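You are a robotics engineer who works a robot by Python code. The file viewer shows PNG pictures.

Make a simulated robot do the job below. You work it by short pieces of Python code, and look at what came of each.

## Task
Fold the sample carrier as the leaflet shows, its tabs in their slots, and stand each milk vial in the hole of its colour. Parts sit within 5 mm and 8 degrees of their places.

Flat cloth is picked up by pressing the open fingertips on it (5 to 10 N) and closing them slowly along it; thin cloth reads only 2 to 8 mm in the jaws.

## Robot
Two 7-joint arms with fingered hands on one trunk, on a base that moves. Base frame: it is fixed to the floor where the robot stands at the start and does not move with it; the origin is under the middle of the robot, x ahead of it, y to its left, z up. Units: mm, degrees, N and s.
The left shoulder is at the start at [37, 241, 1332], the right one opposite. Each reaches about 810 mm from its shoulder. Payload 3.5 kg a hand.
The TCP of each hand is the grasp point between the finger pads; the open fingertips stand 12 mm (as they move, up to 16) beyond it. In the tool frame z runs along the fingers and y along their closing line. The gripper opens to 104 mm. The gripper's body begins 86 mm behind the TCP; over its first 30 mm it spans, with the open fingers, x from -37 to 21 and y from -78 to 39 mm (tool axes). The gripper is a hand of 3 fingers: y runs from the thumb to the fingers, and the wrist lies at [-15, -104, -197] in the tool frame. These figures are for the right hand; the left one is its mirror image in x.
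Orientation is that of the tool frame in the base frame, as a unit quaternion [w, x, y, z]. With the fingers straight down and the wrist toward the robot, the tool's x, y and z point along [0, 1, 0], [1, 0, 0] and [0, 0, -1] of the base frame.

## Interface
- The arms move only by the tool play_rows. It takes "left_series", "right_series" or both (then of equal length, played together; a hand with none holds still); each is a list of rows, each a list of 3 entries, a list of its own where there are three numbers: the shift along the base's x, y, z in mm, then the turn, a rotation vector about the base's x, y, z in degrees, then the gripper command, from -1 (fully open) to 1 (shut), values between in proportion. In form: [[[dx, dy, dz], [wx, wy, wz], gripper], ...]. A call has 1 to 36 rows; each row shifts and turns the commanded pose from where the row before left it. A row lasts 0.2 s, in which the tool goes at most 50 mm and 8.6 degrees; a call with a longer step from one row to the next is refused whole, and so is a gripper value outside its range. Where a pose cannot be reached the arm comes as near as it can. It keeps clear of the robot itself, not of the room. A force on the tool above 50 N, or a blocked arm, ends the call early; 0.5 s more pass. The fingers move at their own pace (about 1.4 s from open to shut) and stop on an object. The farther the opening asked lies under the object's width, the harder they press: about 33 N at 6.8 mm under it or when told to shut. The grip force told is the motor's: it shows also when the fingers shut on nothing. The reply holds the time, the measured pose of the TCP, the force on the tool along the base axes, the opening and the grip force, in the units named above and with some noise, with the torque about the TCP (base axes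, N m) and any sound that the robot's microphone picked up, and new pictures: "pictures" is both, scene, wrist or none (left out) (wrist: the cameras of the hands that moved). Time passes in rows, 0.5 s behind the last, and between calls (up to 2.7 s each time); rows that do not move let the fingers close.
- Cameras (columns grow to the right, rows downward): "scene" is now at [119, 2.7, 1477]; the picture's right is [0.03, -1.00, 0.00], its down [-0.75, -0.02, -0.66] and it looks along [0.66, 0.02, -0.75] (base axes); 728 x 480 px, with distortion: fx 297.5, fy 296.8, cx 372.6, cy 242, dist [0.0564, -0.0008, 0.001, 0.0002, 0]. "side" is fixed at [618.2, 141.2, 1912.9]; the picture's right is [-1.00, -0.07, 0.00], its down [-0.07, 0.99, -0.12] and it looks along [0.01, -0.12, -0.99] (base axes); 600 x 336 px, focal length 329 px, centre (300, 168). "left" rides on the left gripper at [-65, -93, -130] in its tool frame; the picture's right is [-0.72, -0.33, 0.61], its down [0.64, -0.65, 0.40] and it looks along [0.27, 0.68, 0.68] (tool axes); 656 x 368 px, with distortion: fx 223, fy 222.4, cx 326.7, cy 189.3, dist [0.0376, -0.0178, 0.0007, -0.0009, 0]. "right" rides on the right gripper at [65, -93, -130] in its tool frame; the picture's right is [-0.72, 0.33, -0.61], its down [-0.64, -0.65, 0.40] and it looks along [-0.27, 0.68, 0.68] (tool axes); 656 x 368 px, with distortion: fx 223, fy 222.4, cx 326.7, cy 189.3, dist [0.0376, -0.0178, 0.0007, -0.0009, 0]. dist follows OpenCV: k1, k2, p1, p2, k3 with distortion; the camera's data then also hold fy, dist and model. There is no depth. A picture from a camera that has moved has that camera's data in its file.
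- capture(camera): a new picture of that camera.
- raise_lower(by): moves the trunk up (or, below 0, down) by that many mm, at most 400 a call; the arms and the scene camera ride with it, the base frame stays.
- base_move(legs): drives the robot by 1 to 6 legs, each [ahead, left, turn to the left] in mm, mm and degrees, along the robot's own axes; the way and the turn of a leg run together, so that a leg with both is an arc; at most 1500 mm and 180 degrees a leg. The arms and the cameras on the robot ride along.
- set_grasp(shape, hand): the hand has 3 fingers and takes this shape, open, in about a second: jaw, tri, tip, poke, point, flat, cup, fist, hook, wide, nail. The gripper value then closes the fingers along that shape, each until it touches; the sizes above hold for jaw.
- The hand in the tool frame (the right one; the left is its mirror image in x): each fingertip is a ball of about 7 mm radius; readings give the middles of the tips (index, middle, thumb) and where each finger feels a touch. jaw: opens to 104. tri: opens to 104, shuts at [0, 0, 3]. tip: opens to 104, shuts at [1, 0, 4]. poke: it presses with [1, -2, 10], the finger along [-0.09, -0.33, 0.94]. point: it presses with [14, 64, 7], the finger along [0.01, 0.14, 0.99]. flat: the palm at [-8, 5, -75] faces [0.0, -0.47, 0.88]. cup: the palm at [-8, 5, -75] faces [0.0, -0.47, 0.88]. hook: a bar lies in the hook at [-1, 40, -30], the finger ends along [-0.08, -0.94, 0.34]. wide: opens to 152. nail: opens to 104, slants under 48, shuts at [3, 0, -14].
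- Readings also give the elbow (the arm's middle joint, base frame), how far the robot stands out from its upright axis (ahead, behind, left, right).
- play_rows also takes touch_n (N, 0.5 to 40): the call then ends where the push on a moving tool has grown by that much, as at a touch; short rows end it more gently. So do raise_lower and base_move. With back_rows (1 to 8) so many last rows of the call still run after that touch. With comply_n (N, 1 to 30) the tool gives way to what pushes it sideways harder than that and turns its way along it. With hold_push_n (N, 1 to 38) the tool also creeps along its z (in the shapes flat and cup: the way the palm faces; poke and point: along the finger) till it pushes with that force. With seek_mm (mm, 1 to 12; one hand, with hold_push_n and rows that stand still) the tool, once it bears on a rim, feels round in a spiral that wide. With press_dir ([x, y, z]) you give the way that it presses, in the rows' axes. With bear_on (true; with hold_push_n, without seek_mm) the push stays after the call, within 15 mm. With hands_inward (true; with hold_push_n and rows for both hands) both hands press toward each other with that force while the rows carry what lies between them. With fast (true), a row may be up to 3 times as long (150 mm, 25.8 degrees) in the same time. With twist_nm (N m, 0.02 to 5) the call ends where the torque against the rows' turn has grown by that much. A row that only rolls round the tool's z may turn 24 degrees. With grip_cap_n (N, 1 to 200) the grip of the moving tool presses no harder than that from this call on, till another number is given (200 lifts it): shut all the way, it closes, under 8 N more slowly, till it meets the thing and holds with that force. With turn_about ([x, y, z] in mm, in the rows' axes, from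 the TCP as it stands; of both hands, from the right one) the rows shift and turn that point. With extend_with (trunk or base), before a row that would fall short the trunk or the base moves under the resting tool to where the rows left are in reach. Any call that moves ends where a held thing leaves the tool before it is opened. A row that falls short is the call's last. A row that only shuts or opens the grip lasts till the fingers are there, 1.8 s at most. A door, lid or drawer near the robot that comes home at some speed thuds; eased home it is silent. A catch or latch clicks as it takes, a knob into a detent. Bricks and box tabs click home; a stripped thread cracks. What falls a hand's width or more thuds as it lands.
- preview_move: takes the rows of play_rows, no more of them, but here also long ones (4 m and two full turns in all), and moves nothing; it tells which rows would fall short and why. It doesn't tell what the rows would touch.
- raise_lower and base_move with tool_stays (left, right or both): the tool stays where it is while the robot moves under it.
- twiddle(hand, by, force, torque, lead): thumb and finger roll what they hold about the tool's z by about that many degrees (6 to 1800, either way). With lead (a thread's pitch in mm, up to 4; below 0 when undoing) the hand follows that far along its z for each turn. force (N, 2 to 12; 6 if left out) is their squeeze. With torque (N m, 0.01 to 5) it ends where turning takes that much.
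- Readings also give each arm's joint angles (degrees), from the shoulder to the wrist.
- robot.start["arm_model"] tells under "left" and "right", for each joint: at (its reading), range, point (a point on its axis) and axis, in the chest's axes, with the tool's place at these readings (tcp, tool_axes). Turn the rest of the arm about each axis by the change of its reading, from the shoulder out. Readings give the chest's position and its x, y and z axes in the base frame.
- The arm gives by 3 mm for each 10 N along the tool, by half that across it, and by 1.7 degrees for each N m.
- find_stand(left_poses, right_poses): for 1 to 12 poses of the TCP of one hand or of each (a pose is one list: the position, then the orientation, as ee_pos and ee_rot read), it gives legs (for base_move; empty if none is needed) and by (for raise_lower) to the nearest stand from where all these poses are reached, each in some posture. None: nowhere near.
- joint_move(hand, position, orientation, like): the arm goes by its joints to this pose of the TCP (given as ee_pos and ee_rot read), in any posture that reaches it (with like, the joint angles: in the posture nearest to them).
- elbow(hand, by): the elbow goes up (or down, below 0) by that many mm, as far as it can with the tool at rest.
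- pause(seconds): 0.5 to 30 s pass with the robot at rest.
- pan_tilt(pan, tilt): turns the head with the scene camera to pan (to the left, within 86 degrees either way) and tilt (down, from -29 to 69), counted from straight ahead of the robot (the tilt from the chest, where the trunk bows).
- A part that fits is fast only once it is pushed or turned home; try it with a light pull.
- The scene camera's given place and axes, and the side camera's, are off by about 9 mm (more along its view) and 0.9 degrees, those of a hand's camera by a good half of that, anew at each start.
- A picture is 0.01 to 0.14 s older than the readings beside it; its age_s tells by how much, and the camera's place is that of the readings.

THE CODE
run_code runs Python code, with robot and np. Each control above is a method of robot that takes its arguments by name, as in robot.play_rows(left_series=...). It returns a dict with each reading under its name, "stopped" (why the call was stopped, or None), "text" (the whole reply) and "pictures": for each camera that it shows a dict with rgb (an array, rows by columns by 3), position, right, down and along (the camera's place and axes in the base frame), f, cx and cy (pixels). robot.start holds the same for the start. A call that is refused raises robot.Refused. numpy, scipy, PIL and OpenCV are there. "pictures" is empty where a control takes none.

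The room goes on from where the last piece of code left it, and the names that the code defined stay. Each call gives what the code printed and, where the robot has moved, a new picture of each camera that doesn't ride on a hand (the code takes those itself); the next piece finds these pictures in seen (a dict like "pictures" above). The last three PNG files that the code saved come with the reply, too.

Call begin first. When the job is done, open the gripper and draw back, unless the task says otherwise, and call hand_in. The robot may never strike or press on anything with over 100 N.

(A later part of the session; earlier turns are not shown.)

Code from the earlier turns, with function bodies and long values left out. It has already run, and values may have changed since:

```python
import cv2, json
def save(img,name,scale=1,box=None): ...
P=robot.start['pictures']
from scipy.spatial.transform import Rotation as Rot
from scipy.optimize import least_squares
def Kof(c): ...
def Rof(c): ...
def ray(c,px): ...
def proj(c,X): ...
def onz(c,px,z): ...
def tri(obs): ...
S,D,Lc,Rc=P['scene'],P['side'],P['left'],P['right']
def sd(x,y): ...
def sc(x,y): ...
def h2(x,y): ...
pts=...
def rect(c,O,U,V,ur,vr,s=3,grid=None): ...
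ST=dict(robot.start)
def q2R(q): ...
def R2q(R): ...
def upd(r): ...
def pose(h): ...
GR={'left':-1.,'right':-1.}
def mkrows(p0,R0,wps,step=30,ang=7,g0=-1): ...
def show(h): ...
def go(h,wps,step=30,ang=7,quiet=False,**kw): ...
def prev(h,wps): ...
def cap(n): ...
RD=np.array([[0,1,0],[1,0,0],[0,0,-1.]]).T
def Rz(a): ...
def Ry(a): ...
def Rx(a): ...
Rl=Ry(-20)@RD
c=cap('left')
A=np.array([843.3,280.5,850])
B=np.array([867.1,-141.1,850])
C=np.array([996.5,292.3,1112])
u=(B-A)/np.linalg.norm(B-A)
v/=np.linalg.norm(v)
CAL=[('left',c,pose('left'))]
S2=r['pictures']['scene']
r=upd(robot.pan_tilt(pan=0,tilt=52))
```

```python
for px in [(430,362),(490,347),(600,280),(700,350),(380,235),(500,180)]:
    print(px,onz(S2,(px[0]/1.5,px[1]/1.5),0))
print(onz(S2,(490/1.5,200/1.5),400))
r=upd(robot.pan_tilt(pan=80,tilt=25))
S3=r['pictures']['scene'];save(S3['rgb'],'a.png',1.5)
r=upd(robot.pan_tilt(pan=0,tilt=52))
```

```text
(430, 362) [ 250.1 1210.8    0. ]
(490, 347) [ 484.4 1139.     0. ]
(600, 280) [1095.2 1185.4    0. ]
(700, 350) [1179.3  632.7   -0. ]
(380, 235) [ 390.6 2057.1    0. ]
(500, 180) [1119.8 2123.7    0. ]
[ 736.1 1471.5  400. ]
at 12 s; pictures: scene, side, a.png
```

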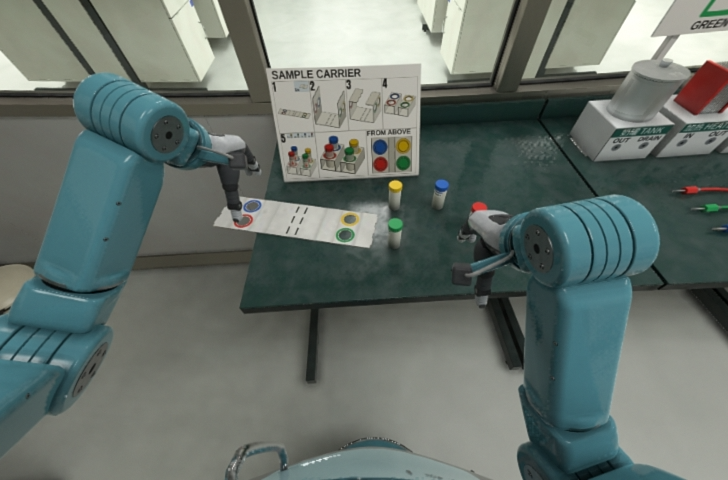

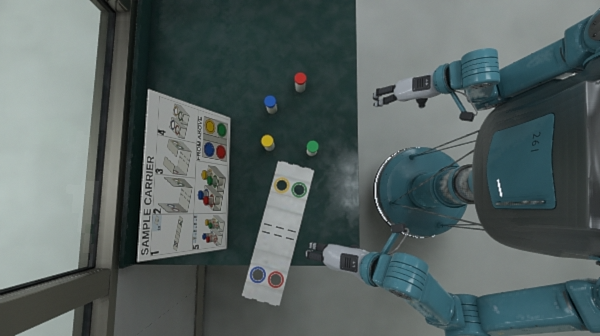

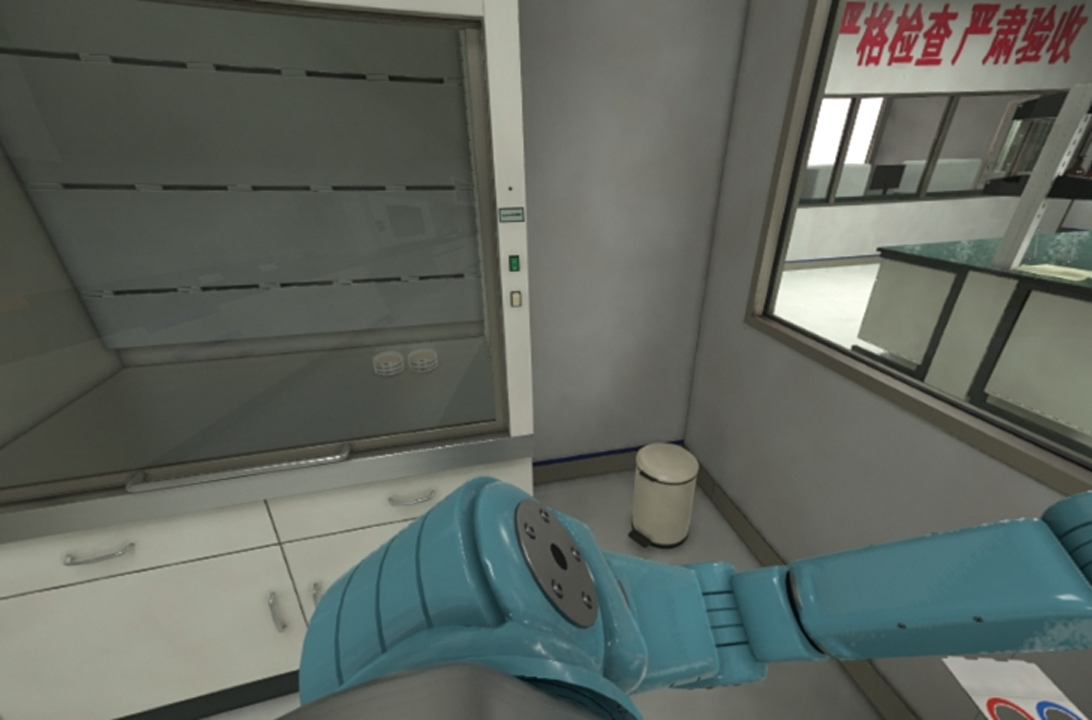

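```python
r=upd(robot.base_move(legs=[[30,250,4]]))
print(r['text'])
r=upd(robot.raise_lower(by=-80))
print(r['text'])
```

```text
t: 14.1
left_ee_pos: [527.9, 515.1, 1099.2]
left_ee_rot: [0.003, 0.681, 0.732, 0.002]
left_force: [0.5, 0.3, -0.1]
left_wrist_torque: [0.02, 0.01, -0.01]
left_gripper_width: 103.7
left_finger_force: 0.1
left_shape: jaw
left_fingertips: [[-6.2, 57.9, 3.4], [11.3, 58.8, 3.1], [0.1, -58.6, 1.6]]
left_joint angles: [39.4, 24.5, -19.9, 109.7, 22.9, -99.3, 26.2]
left_elbow: [223.0, 623.5, 1123.0]
right_ee_pos: [409.9, 122.5, 1074.6]
right_ee_rot: [0.0, 0.683, 0.73, 0.0]
right_force: [0.0, 0.6, 0.4]
right_wrist_torque: [0.02, 0.04, -0.03]
right_gripper_width: 103.3
right_finger_force: 0.0
right_shape: jaw
right_fingertips: [[6.6, 58.7, 3.3], [-10.5, 59.6, 4.4], [0.0, -58.2, 2.4]]
right_joint angles: [14.1, -1.9, -16.8, 139.6, -9.9, -115.0, 10.3]
right_elbow: [158.5, 34.4, 1038.7]
trunk travel left (down, up): [-427.0, 327.0]
robot x, y, heading: [19.0, 251.2, 4.1]
stands out: [599.0, 240.0, 426.0, 296.0]
chest position: [38.2, 251.2, 1332.7]
chest axes: [[0.9966, 0.0667, -0.0483], [-0.0668, 0.9978, 0.0005], [0.0482, 0.0027, 0.9988]]
head pan, tilt: [0.0, 52.0]
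t: 15.6
left_ee_pos: [527.7, 516.5, 1019.3]
left_ee_rot: [0.003, 0.681, 0.732, 0.002]
left_force: [0.4, 0.8, 0.1]
left_wrist_torque: [-0.01, -0.01, 0.0]
left_gripper_width: 103.7
left_finger_force: 0.1
left_shape: jaw
left_fingertips: [[-6.2, 57.9, 3.4], [11.3, 58.8, 3.1], [0.1, -58.6, 1.6]]
left_joint angles: [39.0, 23.2, -17.4, 113.5, 21.2, -101.6, 25.0]
left_elbow: [227.4, 617.4, 1033.1]
right_ee_pos: [410.1, 121.9, 996.5]
right_ee_rot: [0.001, 0.683, 0.73, 0.0]
right_force: [0.2, -0.6, 0.2]
right_wrist_torque: [-0.01, -0.02, -0.01]
right_gripper_width: 103.3
right_finger_force: 0.1
right_shape: jaw
right_fingertips: [[6.6, 58.7, 3.3], [-10.5, 59.6, 4.4], [0.0, -58.2, 2.4]]
right_joint angles: [12.9, -6.5, -15.8, 142.6, -14.5, -114.6, 4.7]
right_elbow: [154.3, 59.7, 960.7]
trunk travel left (down, up): [-347.0, 407.0]
robot x, y, heading: [19.0, 251.4, 4.1]
stands out: [599.0, 240.0, 420.0, 299.0]
chest position: [54.0, 253.2, 1255.7]
chest axes: [[0.9937, 0.0666, -0.0902], [-0.0668, 0.9978, 0.0], [0.09, 0.006, 0.9959]]
head pan, tilt: [0.0, 52.0]
at 16 s; pictures: scene, side
```

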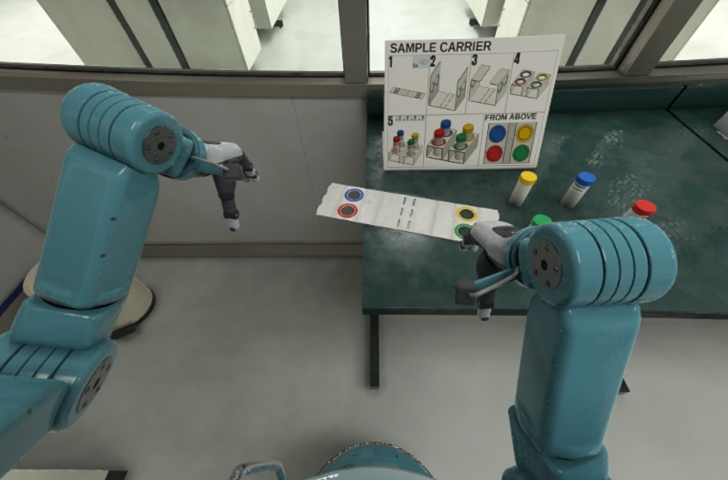

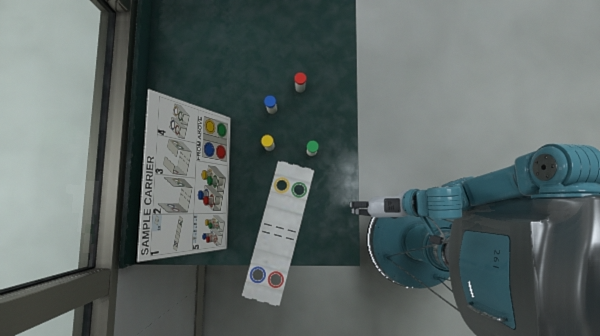

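```python
TB=Rz(4.0)   # bench axes
def Rtool(z,y):
    z=np.array(z,float);z/=np.linalg.norm(z);y=np.array(y,float);y-=z*(y@z);y/=np.linalg.norm(y)
    return np.array([np.cross(y,z),y,z]).T
def snap(h,store=True):
    r=upd(robot.pause(seconds=0.5))
    c=cap(h)
    if store: CAL.append((h,c,pose(h)))
    return c
CAL=[('left',P['left'],None),('right',P['right'],None)]+CAL
SC=[P['scene'],seen['scene']]
Lp=[([610,340,960],RD),([650,350,940],Rz(-40)@RD),([660,380,950],Rz(-75)@RD),([700,420,960],Rtool([0,-1,-0.5],[1,0,0])),([690,440,930],Rtool([0,-1,0],[1,0,-1]))]
print(prev('left',Lp))
ims=[]
for w in Lp:
    go('left',[w],step=30)
    ims.append(snap('left')['rgb'])
go('left',[([520,560,1000],Rtool([0,-1,-0.5],[1,0,0]))])
save(np.vstack([np.hstack(ims[:2]),np.hstack(ims[2:4]),np.hstack([ims[4],ims[4]*0])]),'a.png')
```

```text
left hand would fall short: row 3, 4, 5 (row 3: the arm is stretched; short by 8.0 mm and 7.0 degrees; the last pose is in reach with the trunk moved by -150.0 mm; with extend_with the robot looks for a place from which the rows are in reach)
left fingertips at the last pose, as now bent (base frame): [[735.0, 436.0, 893.0], [724.0, 435.0, 880.0], [648.0, 437.0, 971.0]]
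left t 17.4 p [610.2 338.1 961.5] F [-0.9  0.1 -0.3] T [0.02, -0.02, -0.01] w 103.7 gf 0.0 J [ 54.   6. -44.  81.  14. -85.  39.] stop None
left t 19.5 p [650.1 351.1 939.4] F [-0.2 -0.1 -0.2] T [0.02, 0.01, -0.04] w 103.7 gf 0.1 J [ 62.   7. -41.  56.  48. -65. -16.] stop None
left t 21.4 p [656.2 373.1 946. ] F [-0.2 -0.4  0.4] T [0.02, 0.02, -0.04] w 103.7 gf 0.1 J [ 79.  -2. -36.  13.  68. -69. -69.] stop None
left t 22.5 p [656.  373.5 945.5] F [-0.9  0.8 -1.1] T [0.01, -0.02, 0.0] w 103.7 gf 0.1 J [ 79.  -2. -36.  14.  68. -70. -68.] stop None
left t 23.7 p [655.5 374.7 944.6] F [ 0.   0.1 -0.3] T [0.0, 0.02, -0.06] w 103.7 gf 0.1 J [ 79.  -2. -33.  13.  66. -70. -69.] stop None
left t 27.3 p [ 519.5  558.7 1002.4] F [-0.6 -0.2 -0.1] T [0.02, -0.04, 0.0] w 103.7 gf 0.0 J [ 23.  37.   2.  85.  96. -67.  10.] stop None
at 27 s; pictures: scene, side, a.png
```

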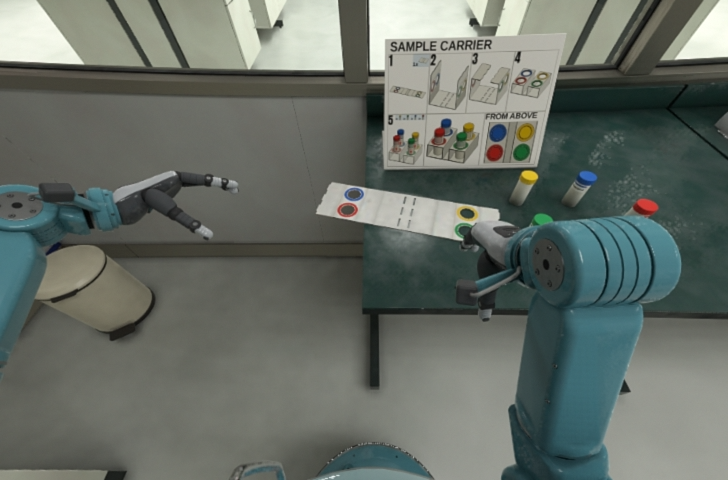

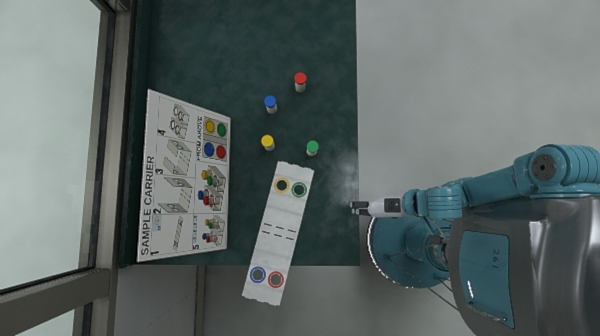

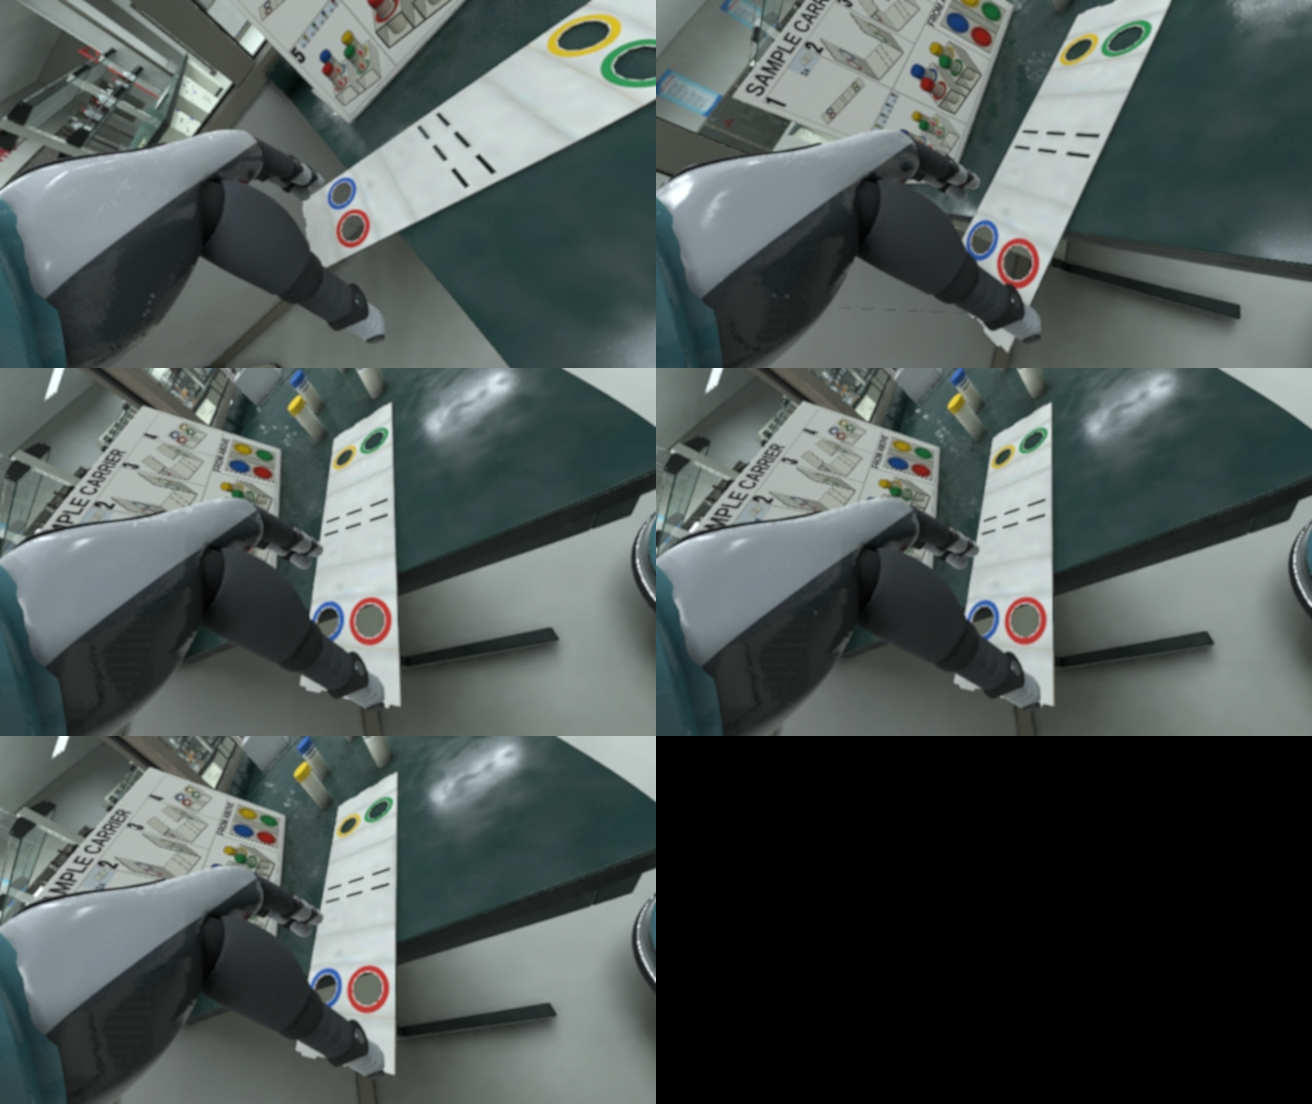

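```python
def go(h,wps,step=30,ang=7,quiet=False,**kw):
    p0,R0=pose(h)
    rows=mkrows(p0,R0,wps,step,ang,GR[h])
    r=None
    for i in range(0,len(rows),36):
        r=upd(robot.play_rows(**{h+'_series':rows[i:i+36]},**kw))
        GR[h]=rows[i:i+36][-1][2]
        extra=[l for l in r['text'].split('\n') if not any(l.startswith(k) for k in ('t:','left_','right_','trunk travel','robot x','stands out','chest ','head pan'))]
        if extra: print('   >>',extra)
        if r['stopped'] or any('short' in l for l in extra): break
    if not quiet: show(h)
    return r
Lp=[([600,440,960],Rtool([0,-1,-0.5],[1,0,0])),([560,400,950],Rtool([0.3,-1,-0.2],[1,0,0.3])),([560,300,940],Rtool([0.7,-0.5,-0.5],[0.5,0.3,0]))]
print(prev('left',Lp))
ims=[]
for w in Lp:
    go('left',[w],step=30)
    ims.append(snap('left')['rgb'])
go('left',[([520,560,1000],Rtool([0,-1,-0.5],[1,0,0]))])
Rp=[([590,130,980],RD),([630,130,960],Rz(35)@RD),([620,110,990],Rtool([0,1,-0.7],[1,0,0])),([600,200,930],Rtool([0,1,-0.7],[1,0,0])),([560,200,930],Rtool([0.6,0.4,-0.7],[1,0,0]))]
print(prev('right',Rp))
```

```text
every row is in reach
left fingertips at the last pose, as now bent (base frame): [[601.0, 338.0, 954.0], [598.0, 346.0, 939.0], [522.0, 256.0, 928.0]]
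   >> ["left joints allow a turn about the tool's z of: [40.0, -110.0]"]
left t 28.8 p [598.5 441.3 958.1] F [-0.7  0.1 -0.6] T [0.0, 0.01, 0.01] w 103.7 gf 0.2 J [ 35.  22. -12.  71.  84. -57.   8.] stop None
   >> ["left joints allow a turn about the tool's z of: [60.0, -10.0]"]
left t 30.6 p [560.9 400.1 951.6] F [ 0.7 -0.6 -0.1] T [0.04, 0.0, 0.02] w 103.7 gf 0.1 J [ 15.   9.  -2.  82. 102. -42. -24.] stop None
   >> ["left joints allow a turn about the tool's z of: [220.0, -60.0]"]
left t 33.7 p [559.3 298.8 938.6] F [-0.6  0.6  0.2] T [0.02, 0.0, 0.0] w 103.7 gf 0.0 J [ 26.  13. -56. 101. 140.  62. -51.] stop None
   >> ["left joints allow a turn about the tool's z of: [60.0, -140.0]"]
left t 36.6 p [ 520.6  558.5 1001. ] F [ 0.  -0.3  0.3] T [0.03, -0.02, 0.0] w 103.7 gf 0.0 J [ 47.  66. -58.  84. 148. -38. -13.] stop None
every row is in reach
right fingertips at the last pose, as now bent (base frame): [[609.0, 188.0, 962.0], [610.0, 174.0, 953.0], [514.0, 217.0, 899.0]]
at 37 s; pictures: scene, side
```

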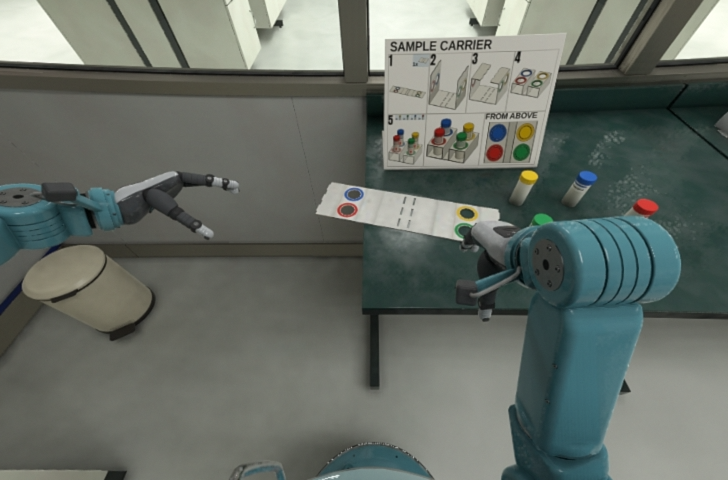

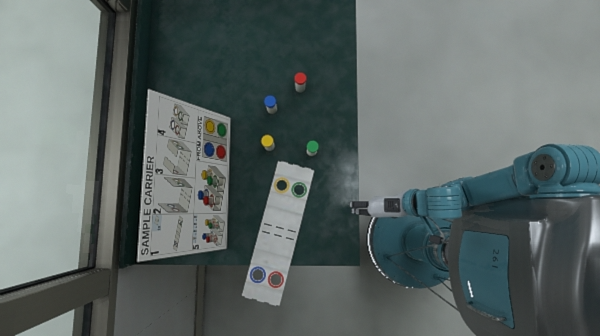

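```python
for w in Rp:
    go('right',[w],step=30)
    ims.append(snap('right')['rgb'])
go('right',[([470,100,1000],Rtool([0.3,0.3,-1],[1,0,0]))])
save(np.vstack([np.hstack(ims[i:i+2]) for i in (0,2,4,6)]),'a.png')
```

```text
>> ["right joints allow a turn about the tool's z of: [80.0, -130.0]"]
right t 38.5 p [588.6 129.1 981.1] F [-0.1 -0.8  0.2] T [0.02, -0.01, 0.02] w 103.3 gf 0.0 J [ 42.  12. -25. 101.   9. -97.  30.] stop None
   >> ["right joints allow a turn about the tool's z of: [120.0, -60.0]"]
right t 40.4 p [631.1 130.  960.7] F [0.8 0.  0.2] T [0.0, 0.01, 0.0] w 103.3 gf 0.1 J [ 49.  16. -24.  82.  37. -80.  -8.] stop None
   >> ["right joints allow a turn about the tool's z of: [120.0, -70.0]"]
right t 43.3 p [619.9 108.7 990.9] F [0.8 0.  0.7] T [0.0, -0.01, -0.01] w 103.3 gf 0.2 J [ 32.  12.   6.  86.  56. -72.  19.] stop None
   >> ["right joints allow a turn about the tool's z of: [120.0, -70.0]"]
right t 45.1 p [602.1 202.3 929.6] F [0.5 0.3 0.1] T [-0.03, -0.01, 0.01] w 103.6 gf 0.1 J [ 27.  13. -13.  87.  53. -51.  28.] stop None
   >> ["right joints allow a turn about the tool's z of: [10.0, -330.0]"]
right t 47.4 p [559.7 199.8 930.9] F [0.  0.2 0. ] T [0.03, 0.01, -0.02] w 103.6 gf 0.0 J [  5.   4. -24. 109. -30. -38.  63.] stop None
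   >> ["right joints allow a turn about the tool's z of: [50.0, -260.0]"]
right t 49.5 p [469.   99.9 999.2] F [-0.2 -0.3 -0.3] T [0.02, 0.0, 0.0] w 103.6 gf 0.0 J [ 10.  30. -18. 141.  10. -81.  49.] stop None
at 49 s; pictures: scene, side, a.png
```

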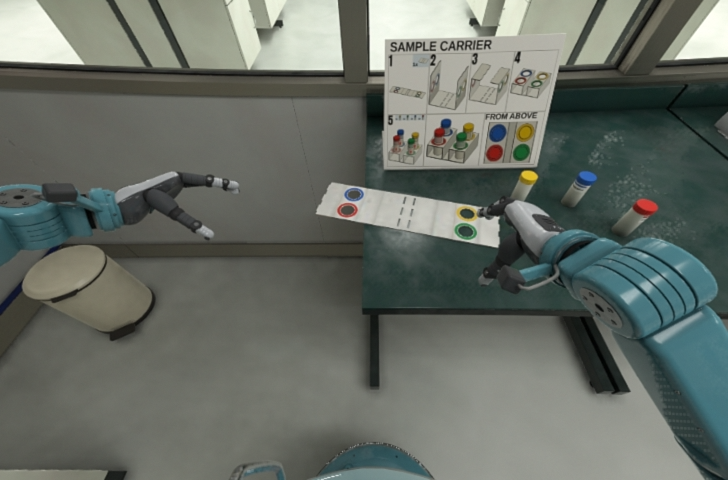

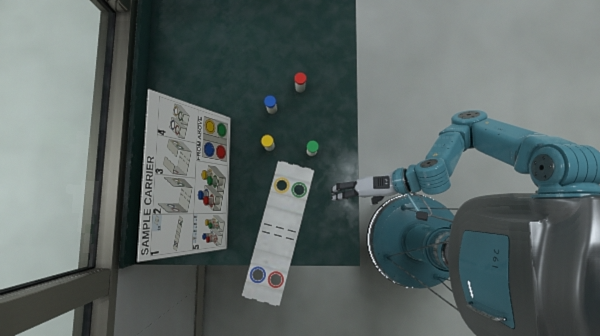

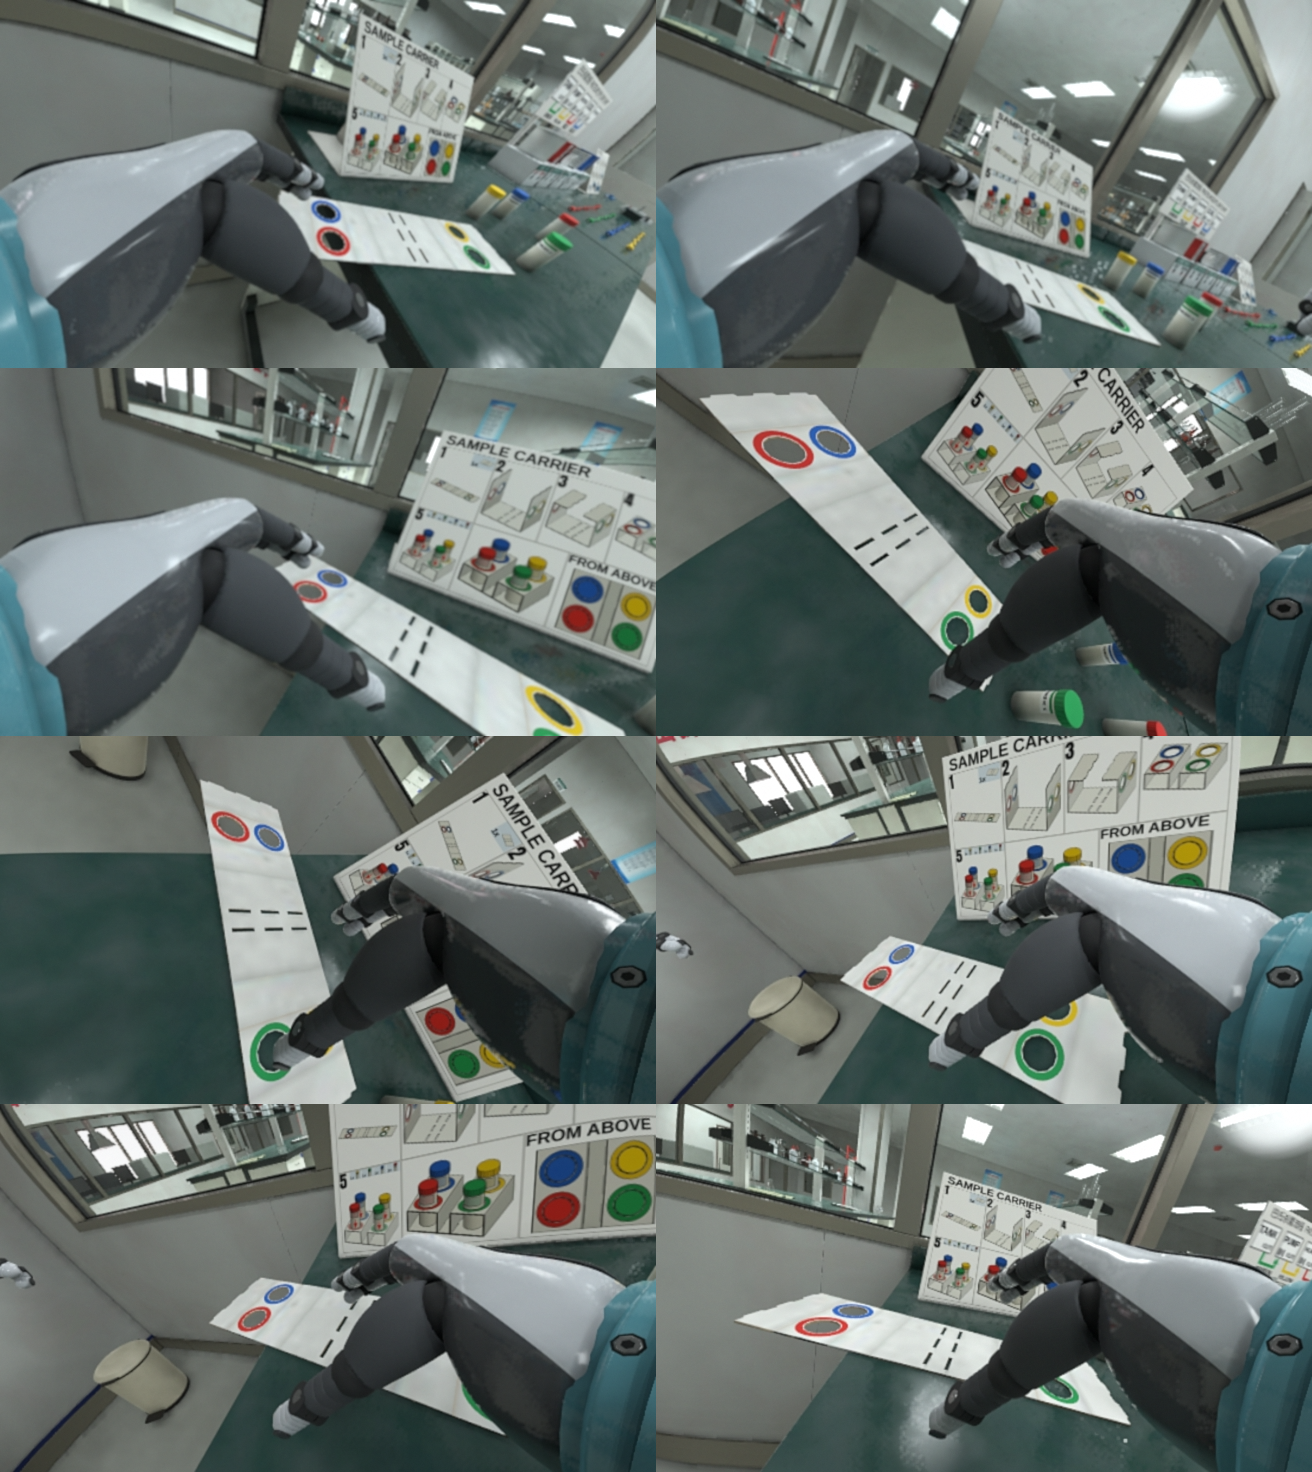

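```python
a=np.radians(10.2);O=np.array([681,215,852.])
U=np.array([-np.sin(a),-np.cos(a),0]);V=np.array([np.cos(a),-np.sin(a),0])
FE={'b':(-145,29.5),'r':(-145,-29.5),'y':(145,29.5),'g':(145,-29.5),'s0':(0,-39.5),'s1':(0,0),'s2':(0,39.5)}
def chan(im,k):
    f=im.astype(np.float32);R,G,B=f[...,0],f[...,1],f[...,2]
    if k=='b': return np.clip(B-(R+G)/2,0,None)
    if k=='r': return np.clip(R-np.maximum(G,B),0,None)
    if k=='y': return np.clip(np.minimum(R,G)-B,0,None)
    if k=='g': return np.clip(G-R-22,0,None)*(G>70)
    return -(R+G+B)/3
def templ(k,s):
    hu,hv=(28,28) if len(k)==1 else (24,19)
    uu,vv=np.meshgrid(np.arange(-hu*s,hu*s+1)/s,np.arange(-hv*s,hv*s+1)/s)
    if len(k)==1:
        r=np.hypot(uu,vv);t=((r>18.5)&(r<25.5))
    else: t=(np.abs(np.abs(uu)-12.5)<2)&(np.abs(vv)<13)
    return cv2.GaussianBlur(t.astype(np.float32),(0,0),1.2*s),hu,hv
def detect(c,O,U,V,keys=None,win=14,s=3,thr=0.72,FE=FE):
    out={}
    for k,(u,v) in FE.items():
        if keys and k not in keys: continue
        t,hu,hv=templ(k,s)
        im=rect(c,O,U,V,(u-hu-win,u+hu+win),(v-hv-win,v+hv+win),s)
        m=cv2.matchTemplate(chan(im,k).astype(np.float32),t,cv2.TM_CCOEFF_NORMED)
        j,i=np.unravel_index(np.argmax(m),m.shape)
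        if m[j,i]<thr or i in(0,m.shape[1]-1) or j in (0,m.shape[0]-1): continue
        di=0.5*(m[j,i-1]-m[j,i+1])/(m[j,i-1]-2*m[j,i]+m[j,i+1]);dj=0.5*(m[j-1,i]-m[j+1,i])/(m[j-1,i]-2*m[j,i]+m[j+1,i])
        uu=u-win+(i+di)/s;vv=v+win-(j+dj)/s
        out[k]=(proj(c,O+uu*U+vv*V),uu-u,vv-v,m[j,i])
    return out
views=[(h,c) for h,c,_ in CAL]+[('scene',c) for c in SC+[seen['scene'],S2]]+[('side',P['side']),('side',seen['side'])]
OBS=[]
for n,(h,c) in enumerate(views):
    d=detect(c,O,U,V)
    print(n,h,{k:(round(float(v[1]),1),round(float(v[2]),1),round(float(v[3]),2)) for k,v in d.items()})
    OBS+=[(n,k,v[0]) for k,v in d.items()]
```

```text
0 left {'b': (2.6, -4.8, 0.87), 'r': (2.7, -4.6, 0.9), 'y': (4.2, -3.0, 0.94), 'g': (4.5, -2.8, 0.98), 's0': (3.7, -4.0, 0.95), 's1': (3.4, -4.0, 0.95), 's2': (3.2, -4.1, 0.92)}
1 right {'y': (-1.6, 0.8, 0.92), 'g': (-1.8, 1.4, 0.96), 's0': (-1.0, 1.7, 0.98), 's1': (-1.0, 1.5, 0.98), 's2': (-1.0, 0.8, 0.97)}
2 left {}
3 left {'b': (2.2, -3.3, 0.96), 'r': (2.7, -4.1, 0.98), 'y': (9.7, -0.5, 0.95), 's0': (5.8, -3.3, 0.99), 's1': (5.5, -2.5, 0.99), 's2': (5.3, -1.7, 0.99)}
4 left {'b': (1.6, -4.1, 0.97), 'r': (1.8, -4.5, 0.98), 'y': (8.9, -1.0, 0.94), 'g': (9.7, -1.8, 0.94), 's0': (4.9, -3.6, 0.99), 's1': (4.6, -3.0, 0.98), 's2': (4.4, -2.6, 0.98)}
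5 left {'b': (1.4, -4.6, 0.76), 'r': (1.2, -4.6, 0.98), 'y': (6.6, -1.8, 0.88), 'g': (7.7, -2.1, 0.92), 's0': (4.0, -3.9, 0.98), 's1': (3.6, -3.3, 0.97), 's2': (3.3, -3.0, 0.96)}
6 left {'b': (1.2, -4.0, 0.76), 'r': (1.0, -4.0, 0.98), 'y': (7.1, -1.1, 0.88), 'g': (8.3, -1.3, 0.93), 's0': (4.1, -3.1, 0.97), 's1': (3.7, -2.5, 0.97), 's2': (3.3, -2.1, 0.96)}
7 left {'b': (1.9, -3.7, 0.75), 'r': (1.5, -3.9, 0.98), 'y': (7.7, -1.4, 0.88), 'g': (8.7, -1.8, 0.93), 's0': (4.7, -3.4, 0.97), 's1': (4.4, -2.7, 0.97), 's2': (4.1, -2.3, 0.96)}
8 left {'b': (3.0, -3.7, 0.93), 'r': (3.1, -4.2, 0.97), 'y': (11.4, -0.8, 0.78), 'g': (12.4, -1.4, 0.83), 's0': (6.6, -3.3, 0.92), 's1': (6.2, -3.0, 0.89), 's2': (5.9, -2.7, 0.87)}
9 left {'g': (11.6, -1.5, 0.78), 's0': (6.0, -3.4, 0.91), 's1': (5.9, -2.9, 0.88), 's2': (5.7, -3.9, 0.81)}
10 left {'b': (3.0, -3.2, 0.9), 'r': (3.3, -3.2, 0.86), 'y': (9.7, 0.2, 0.93), 's0': (5.6, -2.6, 0.97), 's1': (5.5, -2.1, 0.98), 's2': (5.4, -1.6, 0.98)}
11 right {'b': (-2.4, -0.9, 0.98), 'r': (-2.4, -1.0, 0.99), 'y': (0.3, -1.8, 0.98), 'g': (-0.1, -1.6, 0.84), 's0': (-1.2, -1.6, 0.99), 's1': (-1.1, -1.5, 0.99), 's2': (-1.1, -1.2, 0.98)}
12 right {'b': (-2.7, -0.6, 0.97), 'r': (-2.8, -0.4, 0.98), 'g': (-0.8, -1.9, 0.77), 's0': (-2.0, -1.2, 0.99), 's1': (-1.8, -1.2, 0.99), 's2': (-1.7, -1.0, 0.99)}
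13 right {'b': (-1.2, -2.4, 0.93), 'r': (-1.3, -1.9, 0.95), 'g': (-0.2, -1.5, 0.97), 's0': (-0.6, -1.7, 0.99), 's1': (-0.6, -2.2, 0.99), 's2': (-0.7, -2.2, 0.99)}
14 right {'b': (-2.3, -0.8, 0.94), 'r': (-2.6, -0.8, 0.96)}
15 right {'b': (-1.3, 2.4, 0.91), 'r': (-1.5, 2.2, 0.95), 's0': (0.6, 1.3, 0.99), 's1': (0.6, 1.4, 0.99), 's2': (0.6, 1.3, 0.99)}
16 scene {'b': (2.9, -1.3, 0.9), 'r': (3.1, -0.9, 0.89), 'y': (2.2, -1.1, 0.88), 'g': (2.1, -0.4, 0.93), 's0': (2.5, -0.9, 0.97), 's1': (2.5, -1.1, 0.97), 's2': (2.6, -1.3, 0.96)}
17 scene {'b': (3.0, -0.5, 0.92), 'r': (3.0, -0.4, 0.91), 'y': (4.4, 0.3, 0.9), 's0': (3.4, 0.3, 0.94), 's1': (3.5, 0.6, 0.96), 's2': (3.5, 0.3, 0.96)}
18 scene {'b': (3.1, -0.7, 0.93), 'r': (3.0, -0.6, 0.91), 'y': (3.8, 0.1, 0.89), 'g': (4.0, 0.4, 0.97), 's0': (3.2, 0.4, 0.95), 's1': (3.4, 0.2, 0.96), 's2': (3.4, 0.0, 0.97)}
19 scene {'r': (0.7, 4.3, 0.89), 'y': (2.6, 4.1, 0.94), 'g': (2.4, 4.0, 0.96), 's0': (1.7, 3.9, 0.98), 's1': (1.6, 4.1, 0.98), 's2': (1.5, 4.2, 0.98)}
20 side {'b': (-4.8, -0.8, 0.94), 'r': (-4.9, -0.1, 0.95), 'y': (-5.8, -1.2, 0.91), 'g': (-5.6, -0.5, 0.9), 's0': (-5.2, -0.6, 0.97), 's1': (-5.1, -0.9, 0.97), 's2': (-5.1, -0.9, 0.96)}
21 side {'b': (-4.8, -0.9, 0.94), 'r': (-4.9, -0.1, 0.95), 'y': (-5.8, -1.2, 0.91), 'g': (-5.5, -0.6, 0.88), 's0': (-5.2, -0.6, 0.97), 's1': (-5.1, -0.9, 0.97), 's2': (-5.1, -1.0, 0.96)}
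at 49 s; pictures: none, as the robot has not moved
```

```python
CAMN=['left','right','scene','side']
def corr(c,d):
    R=Rof(c);c2=dict(c)
    c2['position']=np.array(c['position'])+d[:3]@R
    R2=Rot.from_rotvec(d[3:],degrees=True).as_matrix()@R
    c2['right'],c2['down'],c2['along']=R2
    return c2
def model(x):
    O=x[:3];a=np.radians(x[3]);U=np.array([-np.sin(a),-np.cos(a),0]);V=np.array([np.cos(a),-np.sin(a),0])
    sr,vr,vs,dzl,dzr=x[4:9]
    F={'b':(-sr,vr,dzl),'r':(-sr,-vr,dzl),'y':(sr,vr,dzr),'g':(sr,-vr,dzr),'s0':(0,-vs,0),'s1':(0,0,0),'s2':(0,vs,0)}
    return {k:O+u*U+v*V+[0,0,w] for k,(u,v,w) in F.items()}
def res(x):
    M=model(x);r=[]
    cs=[]
    for n,(h,c) in enumerate(views):
        i=CAMN.index(h);cs.append(corr(c,x[9+6*i:15+6*i]+x[33+6*n:39+6*n]*(h!='side')))
    for n,k,px in OBS: r+=list((proj(cs[n],M[k])-px)/0.15)
    for i in range(4):
        r+=list(x[9+6*i:12+6*i]/(3 if i<2 else 5))+list(x[12+6*i:15+6*i]/(0.35 if i<2 else .6))
    pv=x[33:].reshape(-1,6);r+=list((pv[:,:3]/0.4).ravel())+list((pv[:,3:]/0.08).ravel())
    return np.array(r)
x0=np.r_[681,215,852,10.2,145,29.5,39.5,0,0,np.zeros(24+6*len(views))]
sol=least_squares(res,x0,loss='soft_l1',max_nfev=15)
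x=sol.x;np.set_printoptions(precision=2)
print(x[:9]);print(x[9:33].reshape(4,6));print(np.sqrt(np.mean(sol.fun[:2*len(OBS)]**2))*0.15)
print(x[33:].reshape(-1,6).std(0))
cov=np.linalg.inv(sol.jac.T@sol.jac);print(np.sqrt(np.diag(cov))[:33])
CC={h:x[9+6*i:15+6*i] for i,h in enumerate(CAMN)}
B0=x[:9].copy()
def cc(h,c): return corr(c,CC[h])
def cap(n): return cc(n,robot.capture(camera=n)['pictures'][n])
O=x[:3];a=np.radians(x[3]);U=np.array([-np.sin(a),-np.cos(a),0]);V=np.array([np.cos(a),-np.sin(a),0])
save(np.vstack([rect(cc(*views[n]),O,U,V,(-240,10),(-70,70),5,10) for n in (11,5)]),'a.png')
save(np.vstack([rect(cc(*views[n]),O,U,V,(-20,230),(-70,70),5,10) for n in (3,13)]),'b.png')
```

```text
[680.61 214.81 852.12  10.12 145.32  29.53  39.56  -0.02   0.1 ]
[[-0.06  0.02  0.24  0.03  0.59 -0.23]
 [ 0.02  0.01  0.05  0.02 -0.13  0.15]
 [-0.01 -0.    0.01 -0.02  0.16 -0.01]
 [ 0.   -0.02 -0.   -0.28 -0.04  0.02]]
0.660096875342616
[0.02 0.03 0.02 0.2  0.12 0.05]
[0.82 0.63 0.69 0.11 0.36 0.11 0.14 0.32 0.43 1.11 1.12 1.13 0.2  0.18 0.14 0.9  0.75 0.95 0.11 0.16 0.12 2.22 2.58 1.84 0.19 0.16 0.12 4.53 4.51 3.3  0.25
 0.25 0.15]
at 49 s; pictures: a.png, b.png
```

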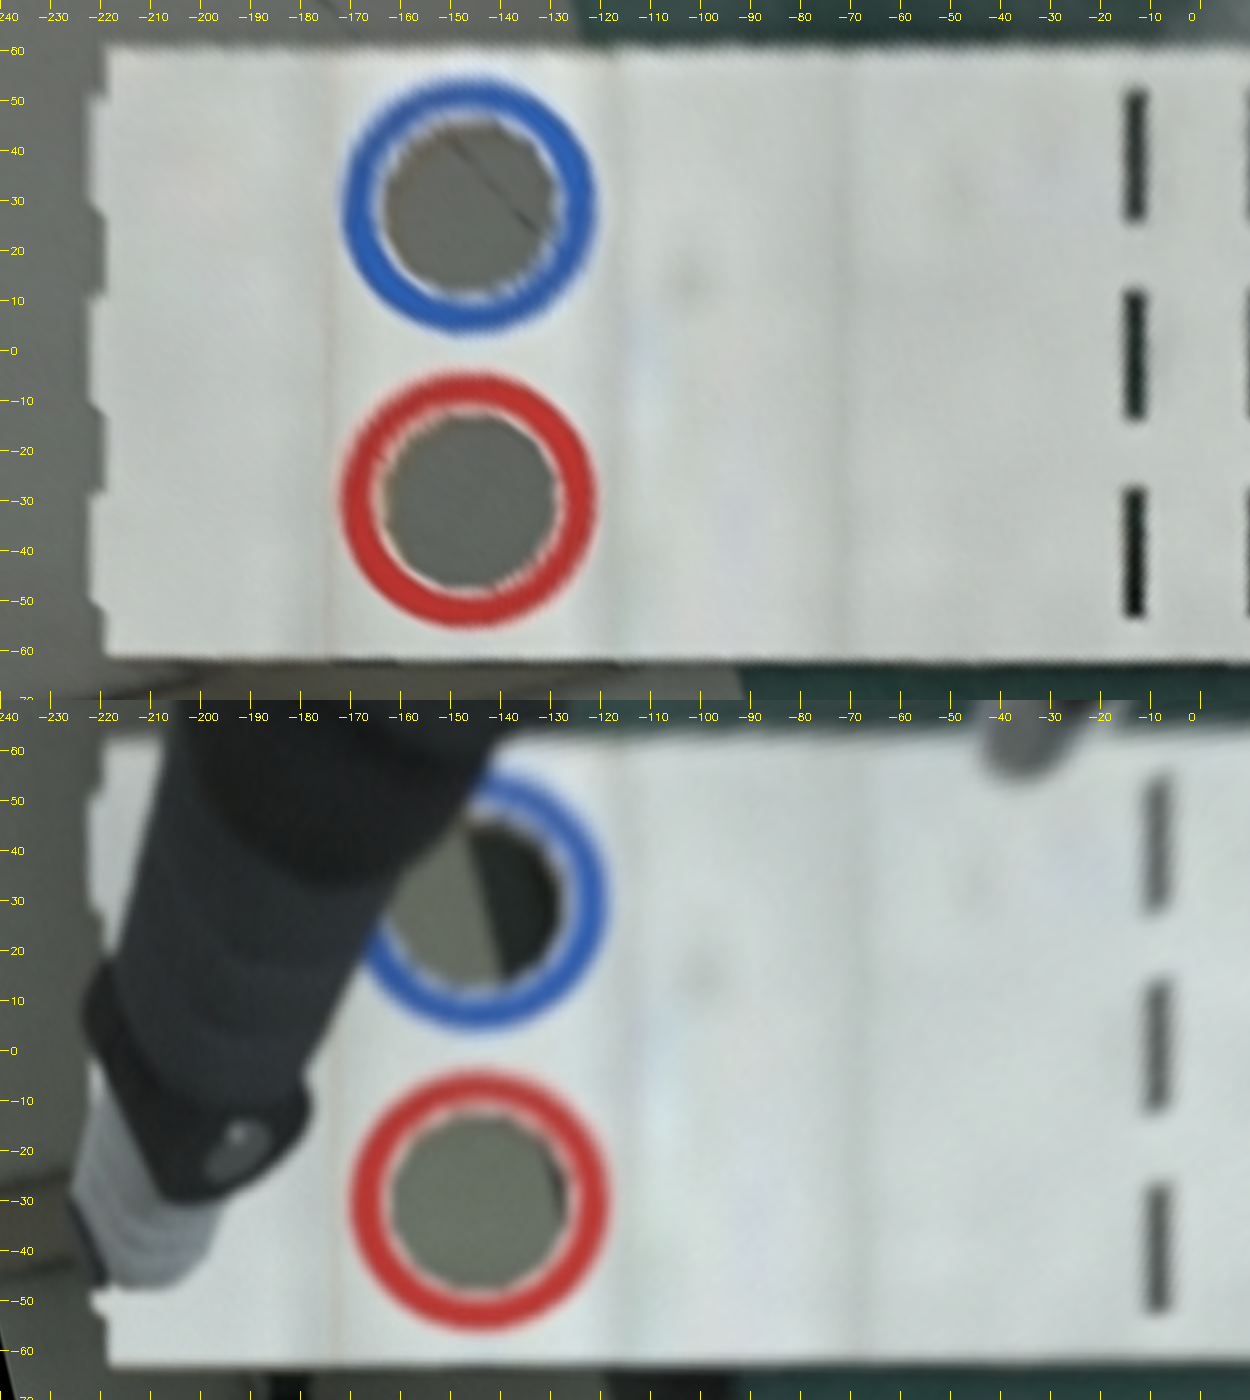

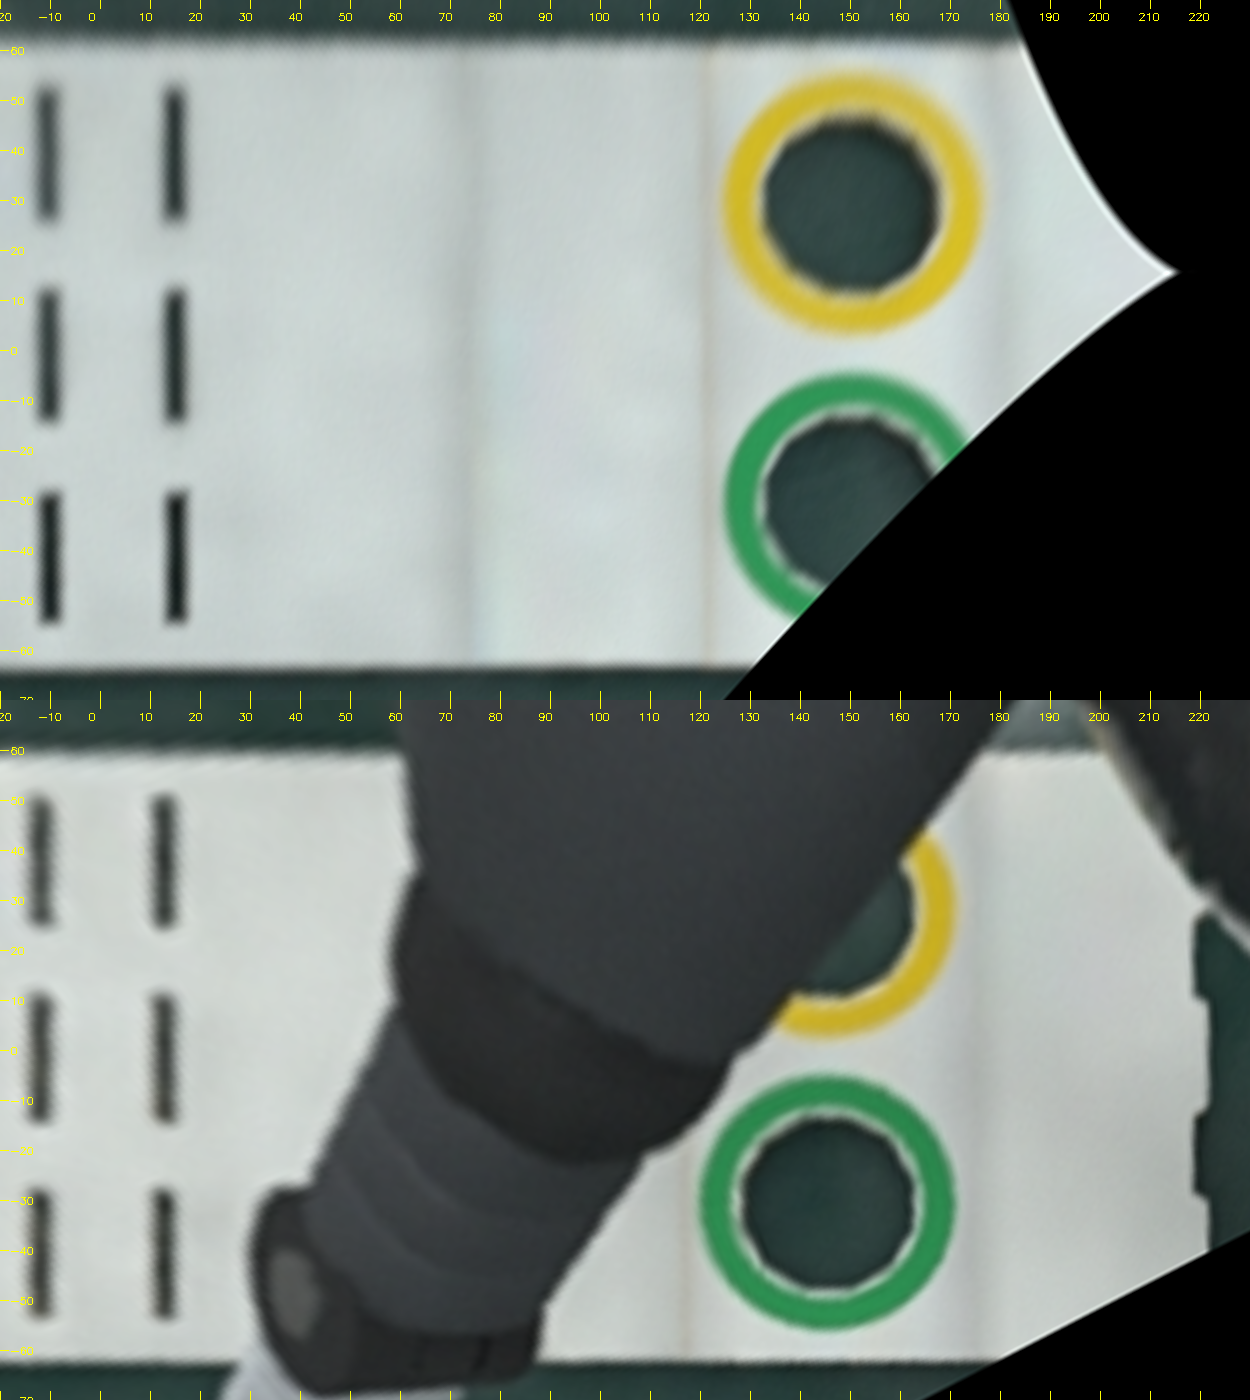

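```python
sol=least_squares(res,x0,method='lm',x_scale='jac',max_nfev=3000)
x=sol.x
print(x[:9]);print(x[9:33].reshape(4,6));print(np.sqrt(np.mean(sol.fun[:2*len(OBS)]**2))*0.15, np.abs(sol.fun[:2*len(OBS)]).max()*0.15)
e=np.linalg.norm(sol.fun[:2*len(OBS)].reshape(-1,2),axis=1)*0.15
print([(OBS[i][0],OBS[i][1],round(e[i],2)) for i in np.argsort(-e)[:8]])
OBS=[o for o,ee in zip(OBS,e) if ee<0.45]
sol=least_squares(res,x,method='lm',x_scale='jac',max_nfev=3000)
x=sol.x
print(x[:9]);print(x[9:33].reshape(4,6));print(np.sqrt(np.mean(sol.fun[:2*len(OBS)]**2))*0.15)
print(x[33:].reshape(-1,6).std(0))
CC={h:x[9+6*i:15+6*i] for i,h in enumerate(CAMN)}
B0=x[:9].copy()
O=x[:3];a=np.radians(x[3]);U=np.array([-np.sin(a),-np.cos(a),0]);V=np.array([np.cos(a),-np.sin(a),0])
for n,(h,c) in enumerate(views):
    d=detect(cc(h,c),O,U,V)
    if d: print(n,h,np.mean([v[1:3] for v in d.values()],0))
for k,o in pts.items():
    nm={id(S):'scene',id(D):'side',id(Lc):'left',id(Rc):'right'}
    X,e=tri([(cc(nm[id(c)],c),p) for c,p in o]);print(k,X,np.array(e))
```

```text
[676.9  214.16 853.65  10.16 143.97  28.99  38.98  -0.03   0.44]
[[ 0.79  0.45  5.98 -0.11  0.15 -0.34]
 [ 0.27  2.55  0.75 -0.18  0.09  0.16]
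 [ 2.15 -0.63  4.21  0.11  0.32 -0.02]
 [ 0.66 -0.51  2.15 -0.26 -0.18  0.13]]
0.08285377514186822 0.39072650716283874
[(7, 'b', np.float64(0.4)), (5, 'b', np.float64(0.38)), (6, 'b', np.float64(0.37)), (1, 's0', np.float64(0.23)), (7, 'r', np.float64(0.23)), (9, 's2', np.float64(0.21)), (9, 's1', np.float64(0.2)), (5, 'r', np.float64(0.2))]
[676.9  214.16 853.65  10.16 143.97  28.99  38.98  -0.03   0.44]
[[ 0.79  0.45  5.98 -0.11  0.15 -0.34]
 [ 0.27  2.55  0.75 -0.18  0.09  0.16]
 [ 2.15 -0.63  4.21  0.11  0.32 -0.02]
 [ 0.66 -0.51  2.15 -0.26 -0.18  0.13]]
0.08285380954684
[0.14 0.12 0.37 0.03 0.04 0.04]
0 left [0.22 0.5 ]
1 right [0.3  0.53]
3 left [0.69 0.03]
4 left [0.34 0.37]
5 left [-0.34 -0.11]
6 left [-0.26  0.63]
7 left [0.35 0.5 ]
8 left [-0.44  0.1 ]
9 left [0.52 0.68]
10 left [ 0.85 -0.42]
11 right [-0.71 -0.29]
12 right [-0.38  1.32]
13 right [ 0.32 -0.07]
14 right [-0.12 -0.15]
15 right [ 0.89 -0.53]
16 scene [ 0.46 -0.02]
17 scene [ 0.17 -0.02]
18 scene [-0.15 -0.12]
19 scene [-0.55  0.47]
20 side [0.   0.01]
21 side [ 0.01 -0.  ]
yring [679.85  66.94 854.03] [0.26 0.79 1.07 0.54]
gring [622.06  77.02 854.21] [0.38 0.66 0.73 0.27]
bring [731.14 350.1  853.08] [0.31 0.93 0.75]
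rring [673.85 360.87 853.07] [0.56 0.14 0.43]
gcap [592.08 -51.96 933.59] [0.75 0.41 0.54 0.7 ]
ycap [729.52 -58.45 933.9 ] [0.67 0.33 1.11 1.29]
bcap [ 732.29 -182.02  933.08] [0.71 0.46 0.96 1.84]
rcap [ 644.64 -261.44  936.59] [0.33 0.33]
cornerNR [578.96  11.15 855.64] [1.85 1.24 1.5  0.75]
cornerFR [697.94  -9.22 853.  ] [0.41 0.37 0.4  0.41]
cornerNL [658.19 430.73 844.15] [ 8.7  10.04 17.59]
tableNL [415.52 298.46 847.22] [0.02 0.02]
leafL [836.24 277.44 852.89] [2.11 0.72 2.65]
leafR [ 864.57 -140.09  857.97] [2.41 0.32 0.7  1.54]
leafTL [ 990.81  289.8  1110.73] [1.21 2.49 2.24]
leafTR [1018.24 -129.99 1113.95] [1.44 0.39 1.17]
at 49 s; pictures: none, as the robot has not moved
```

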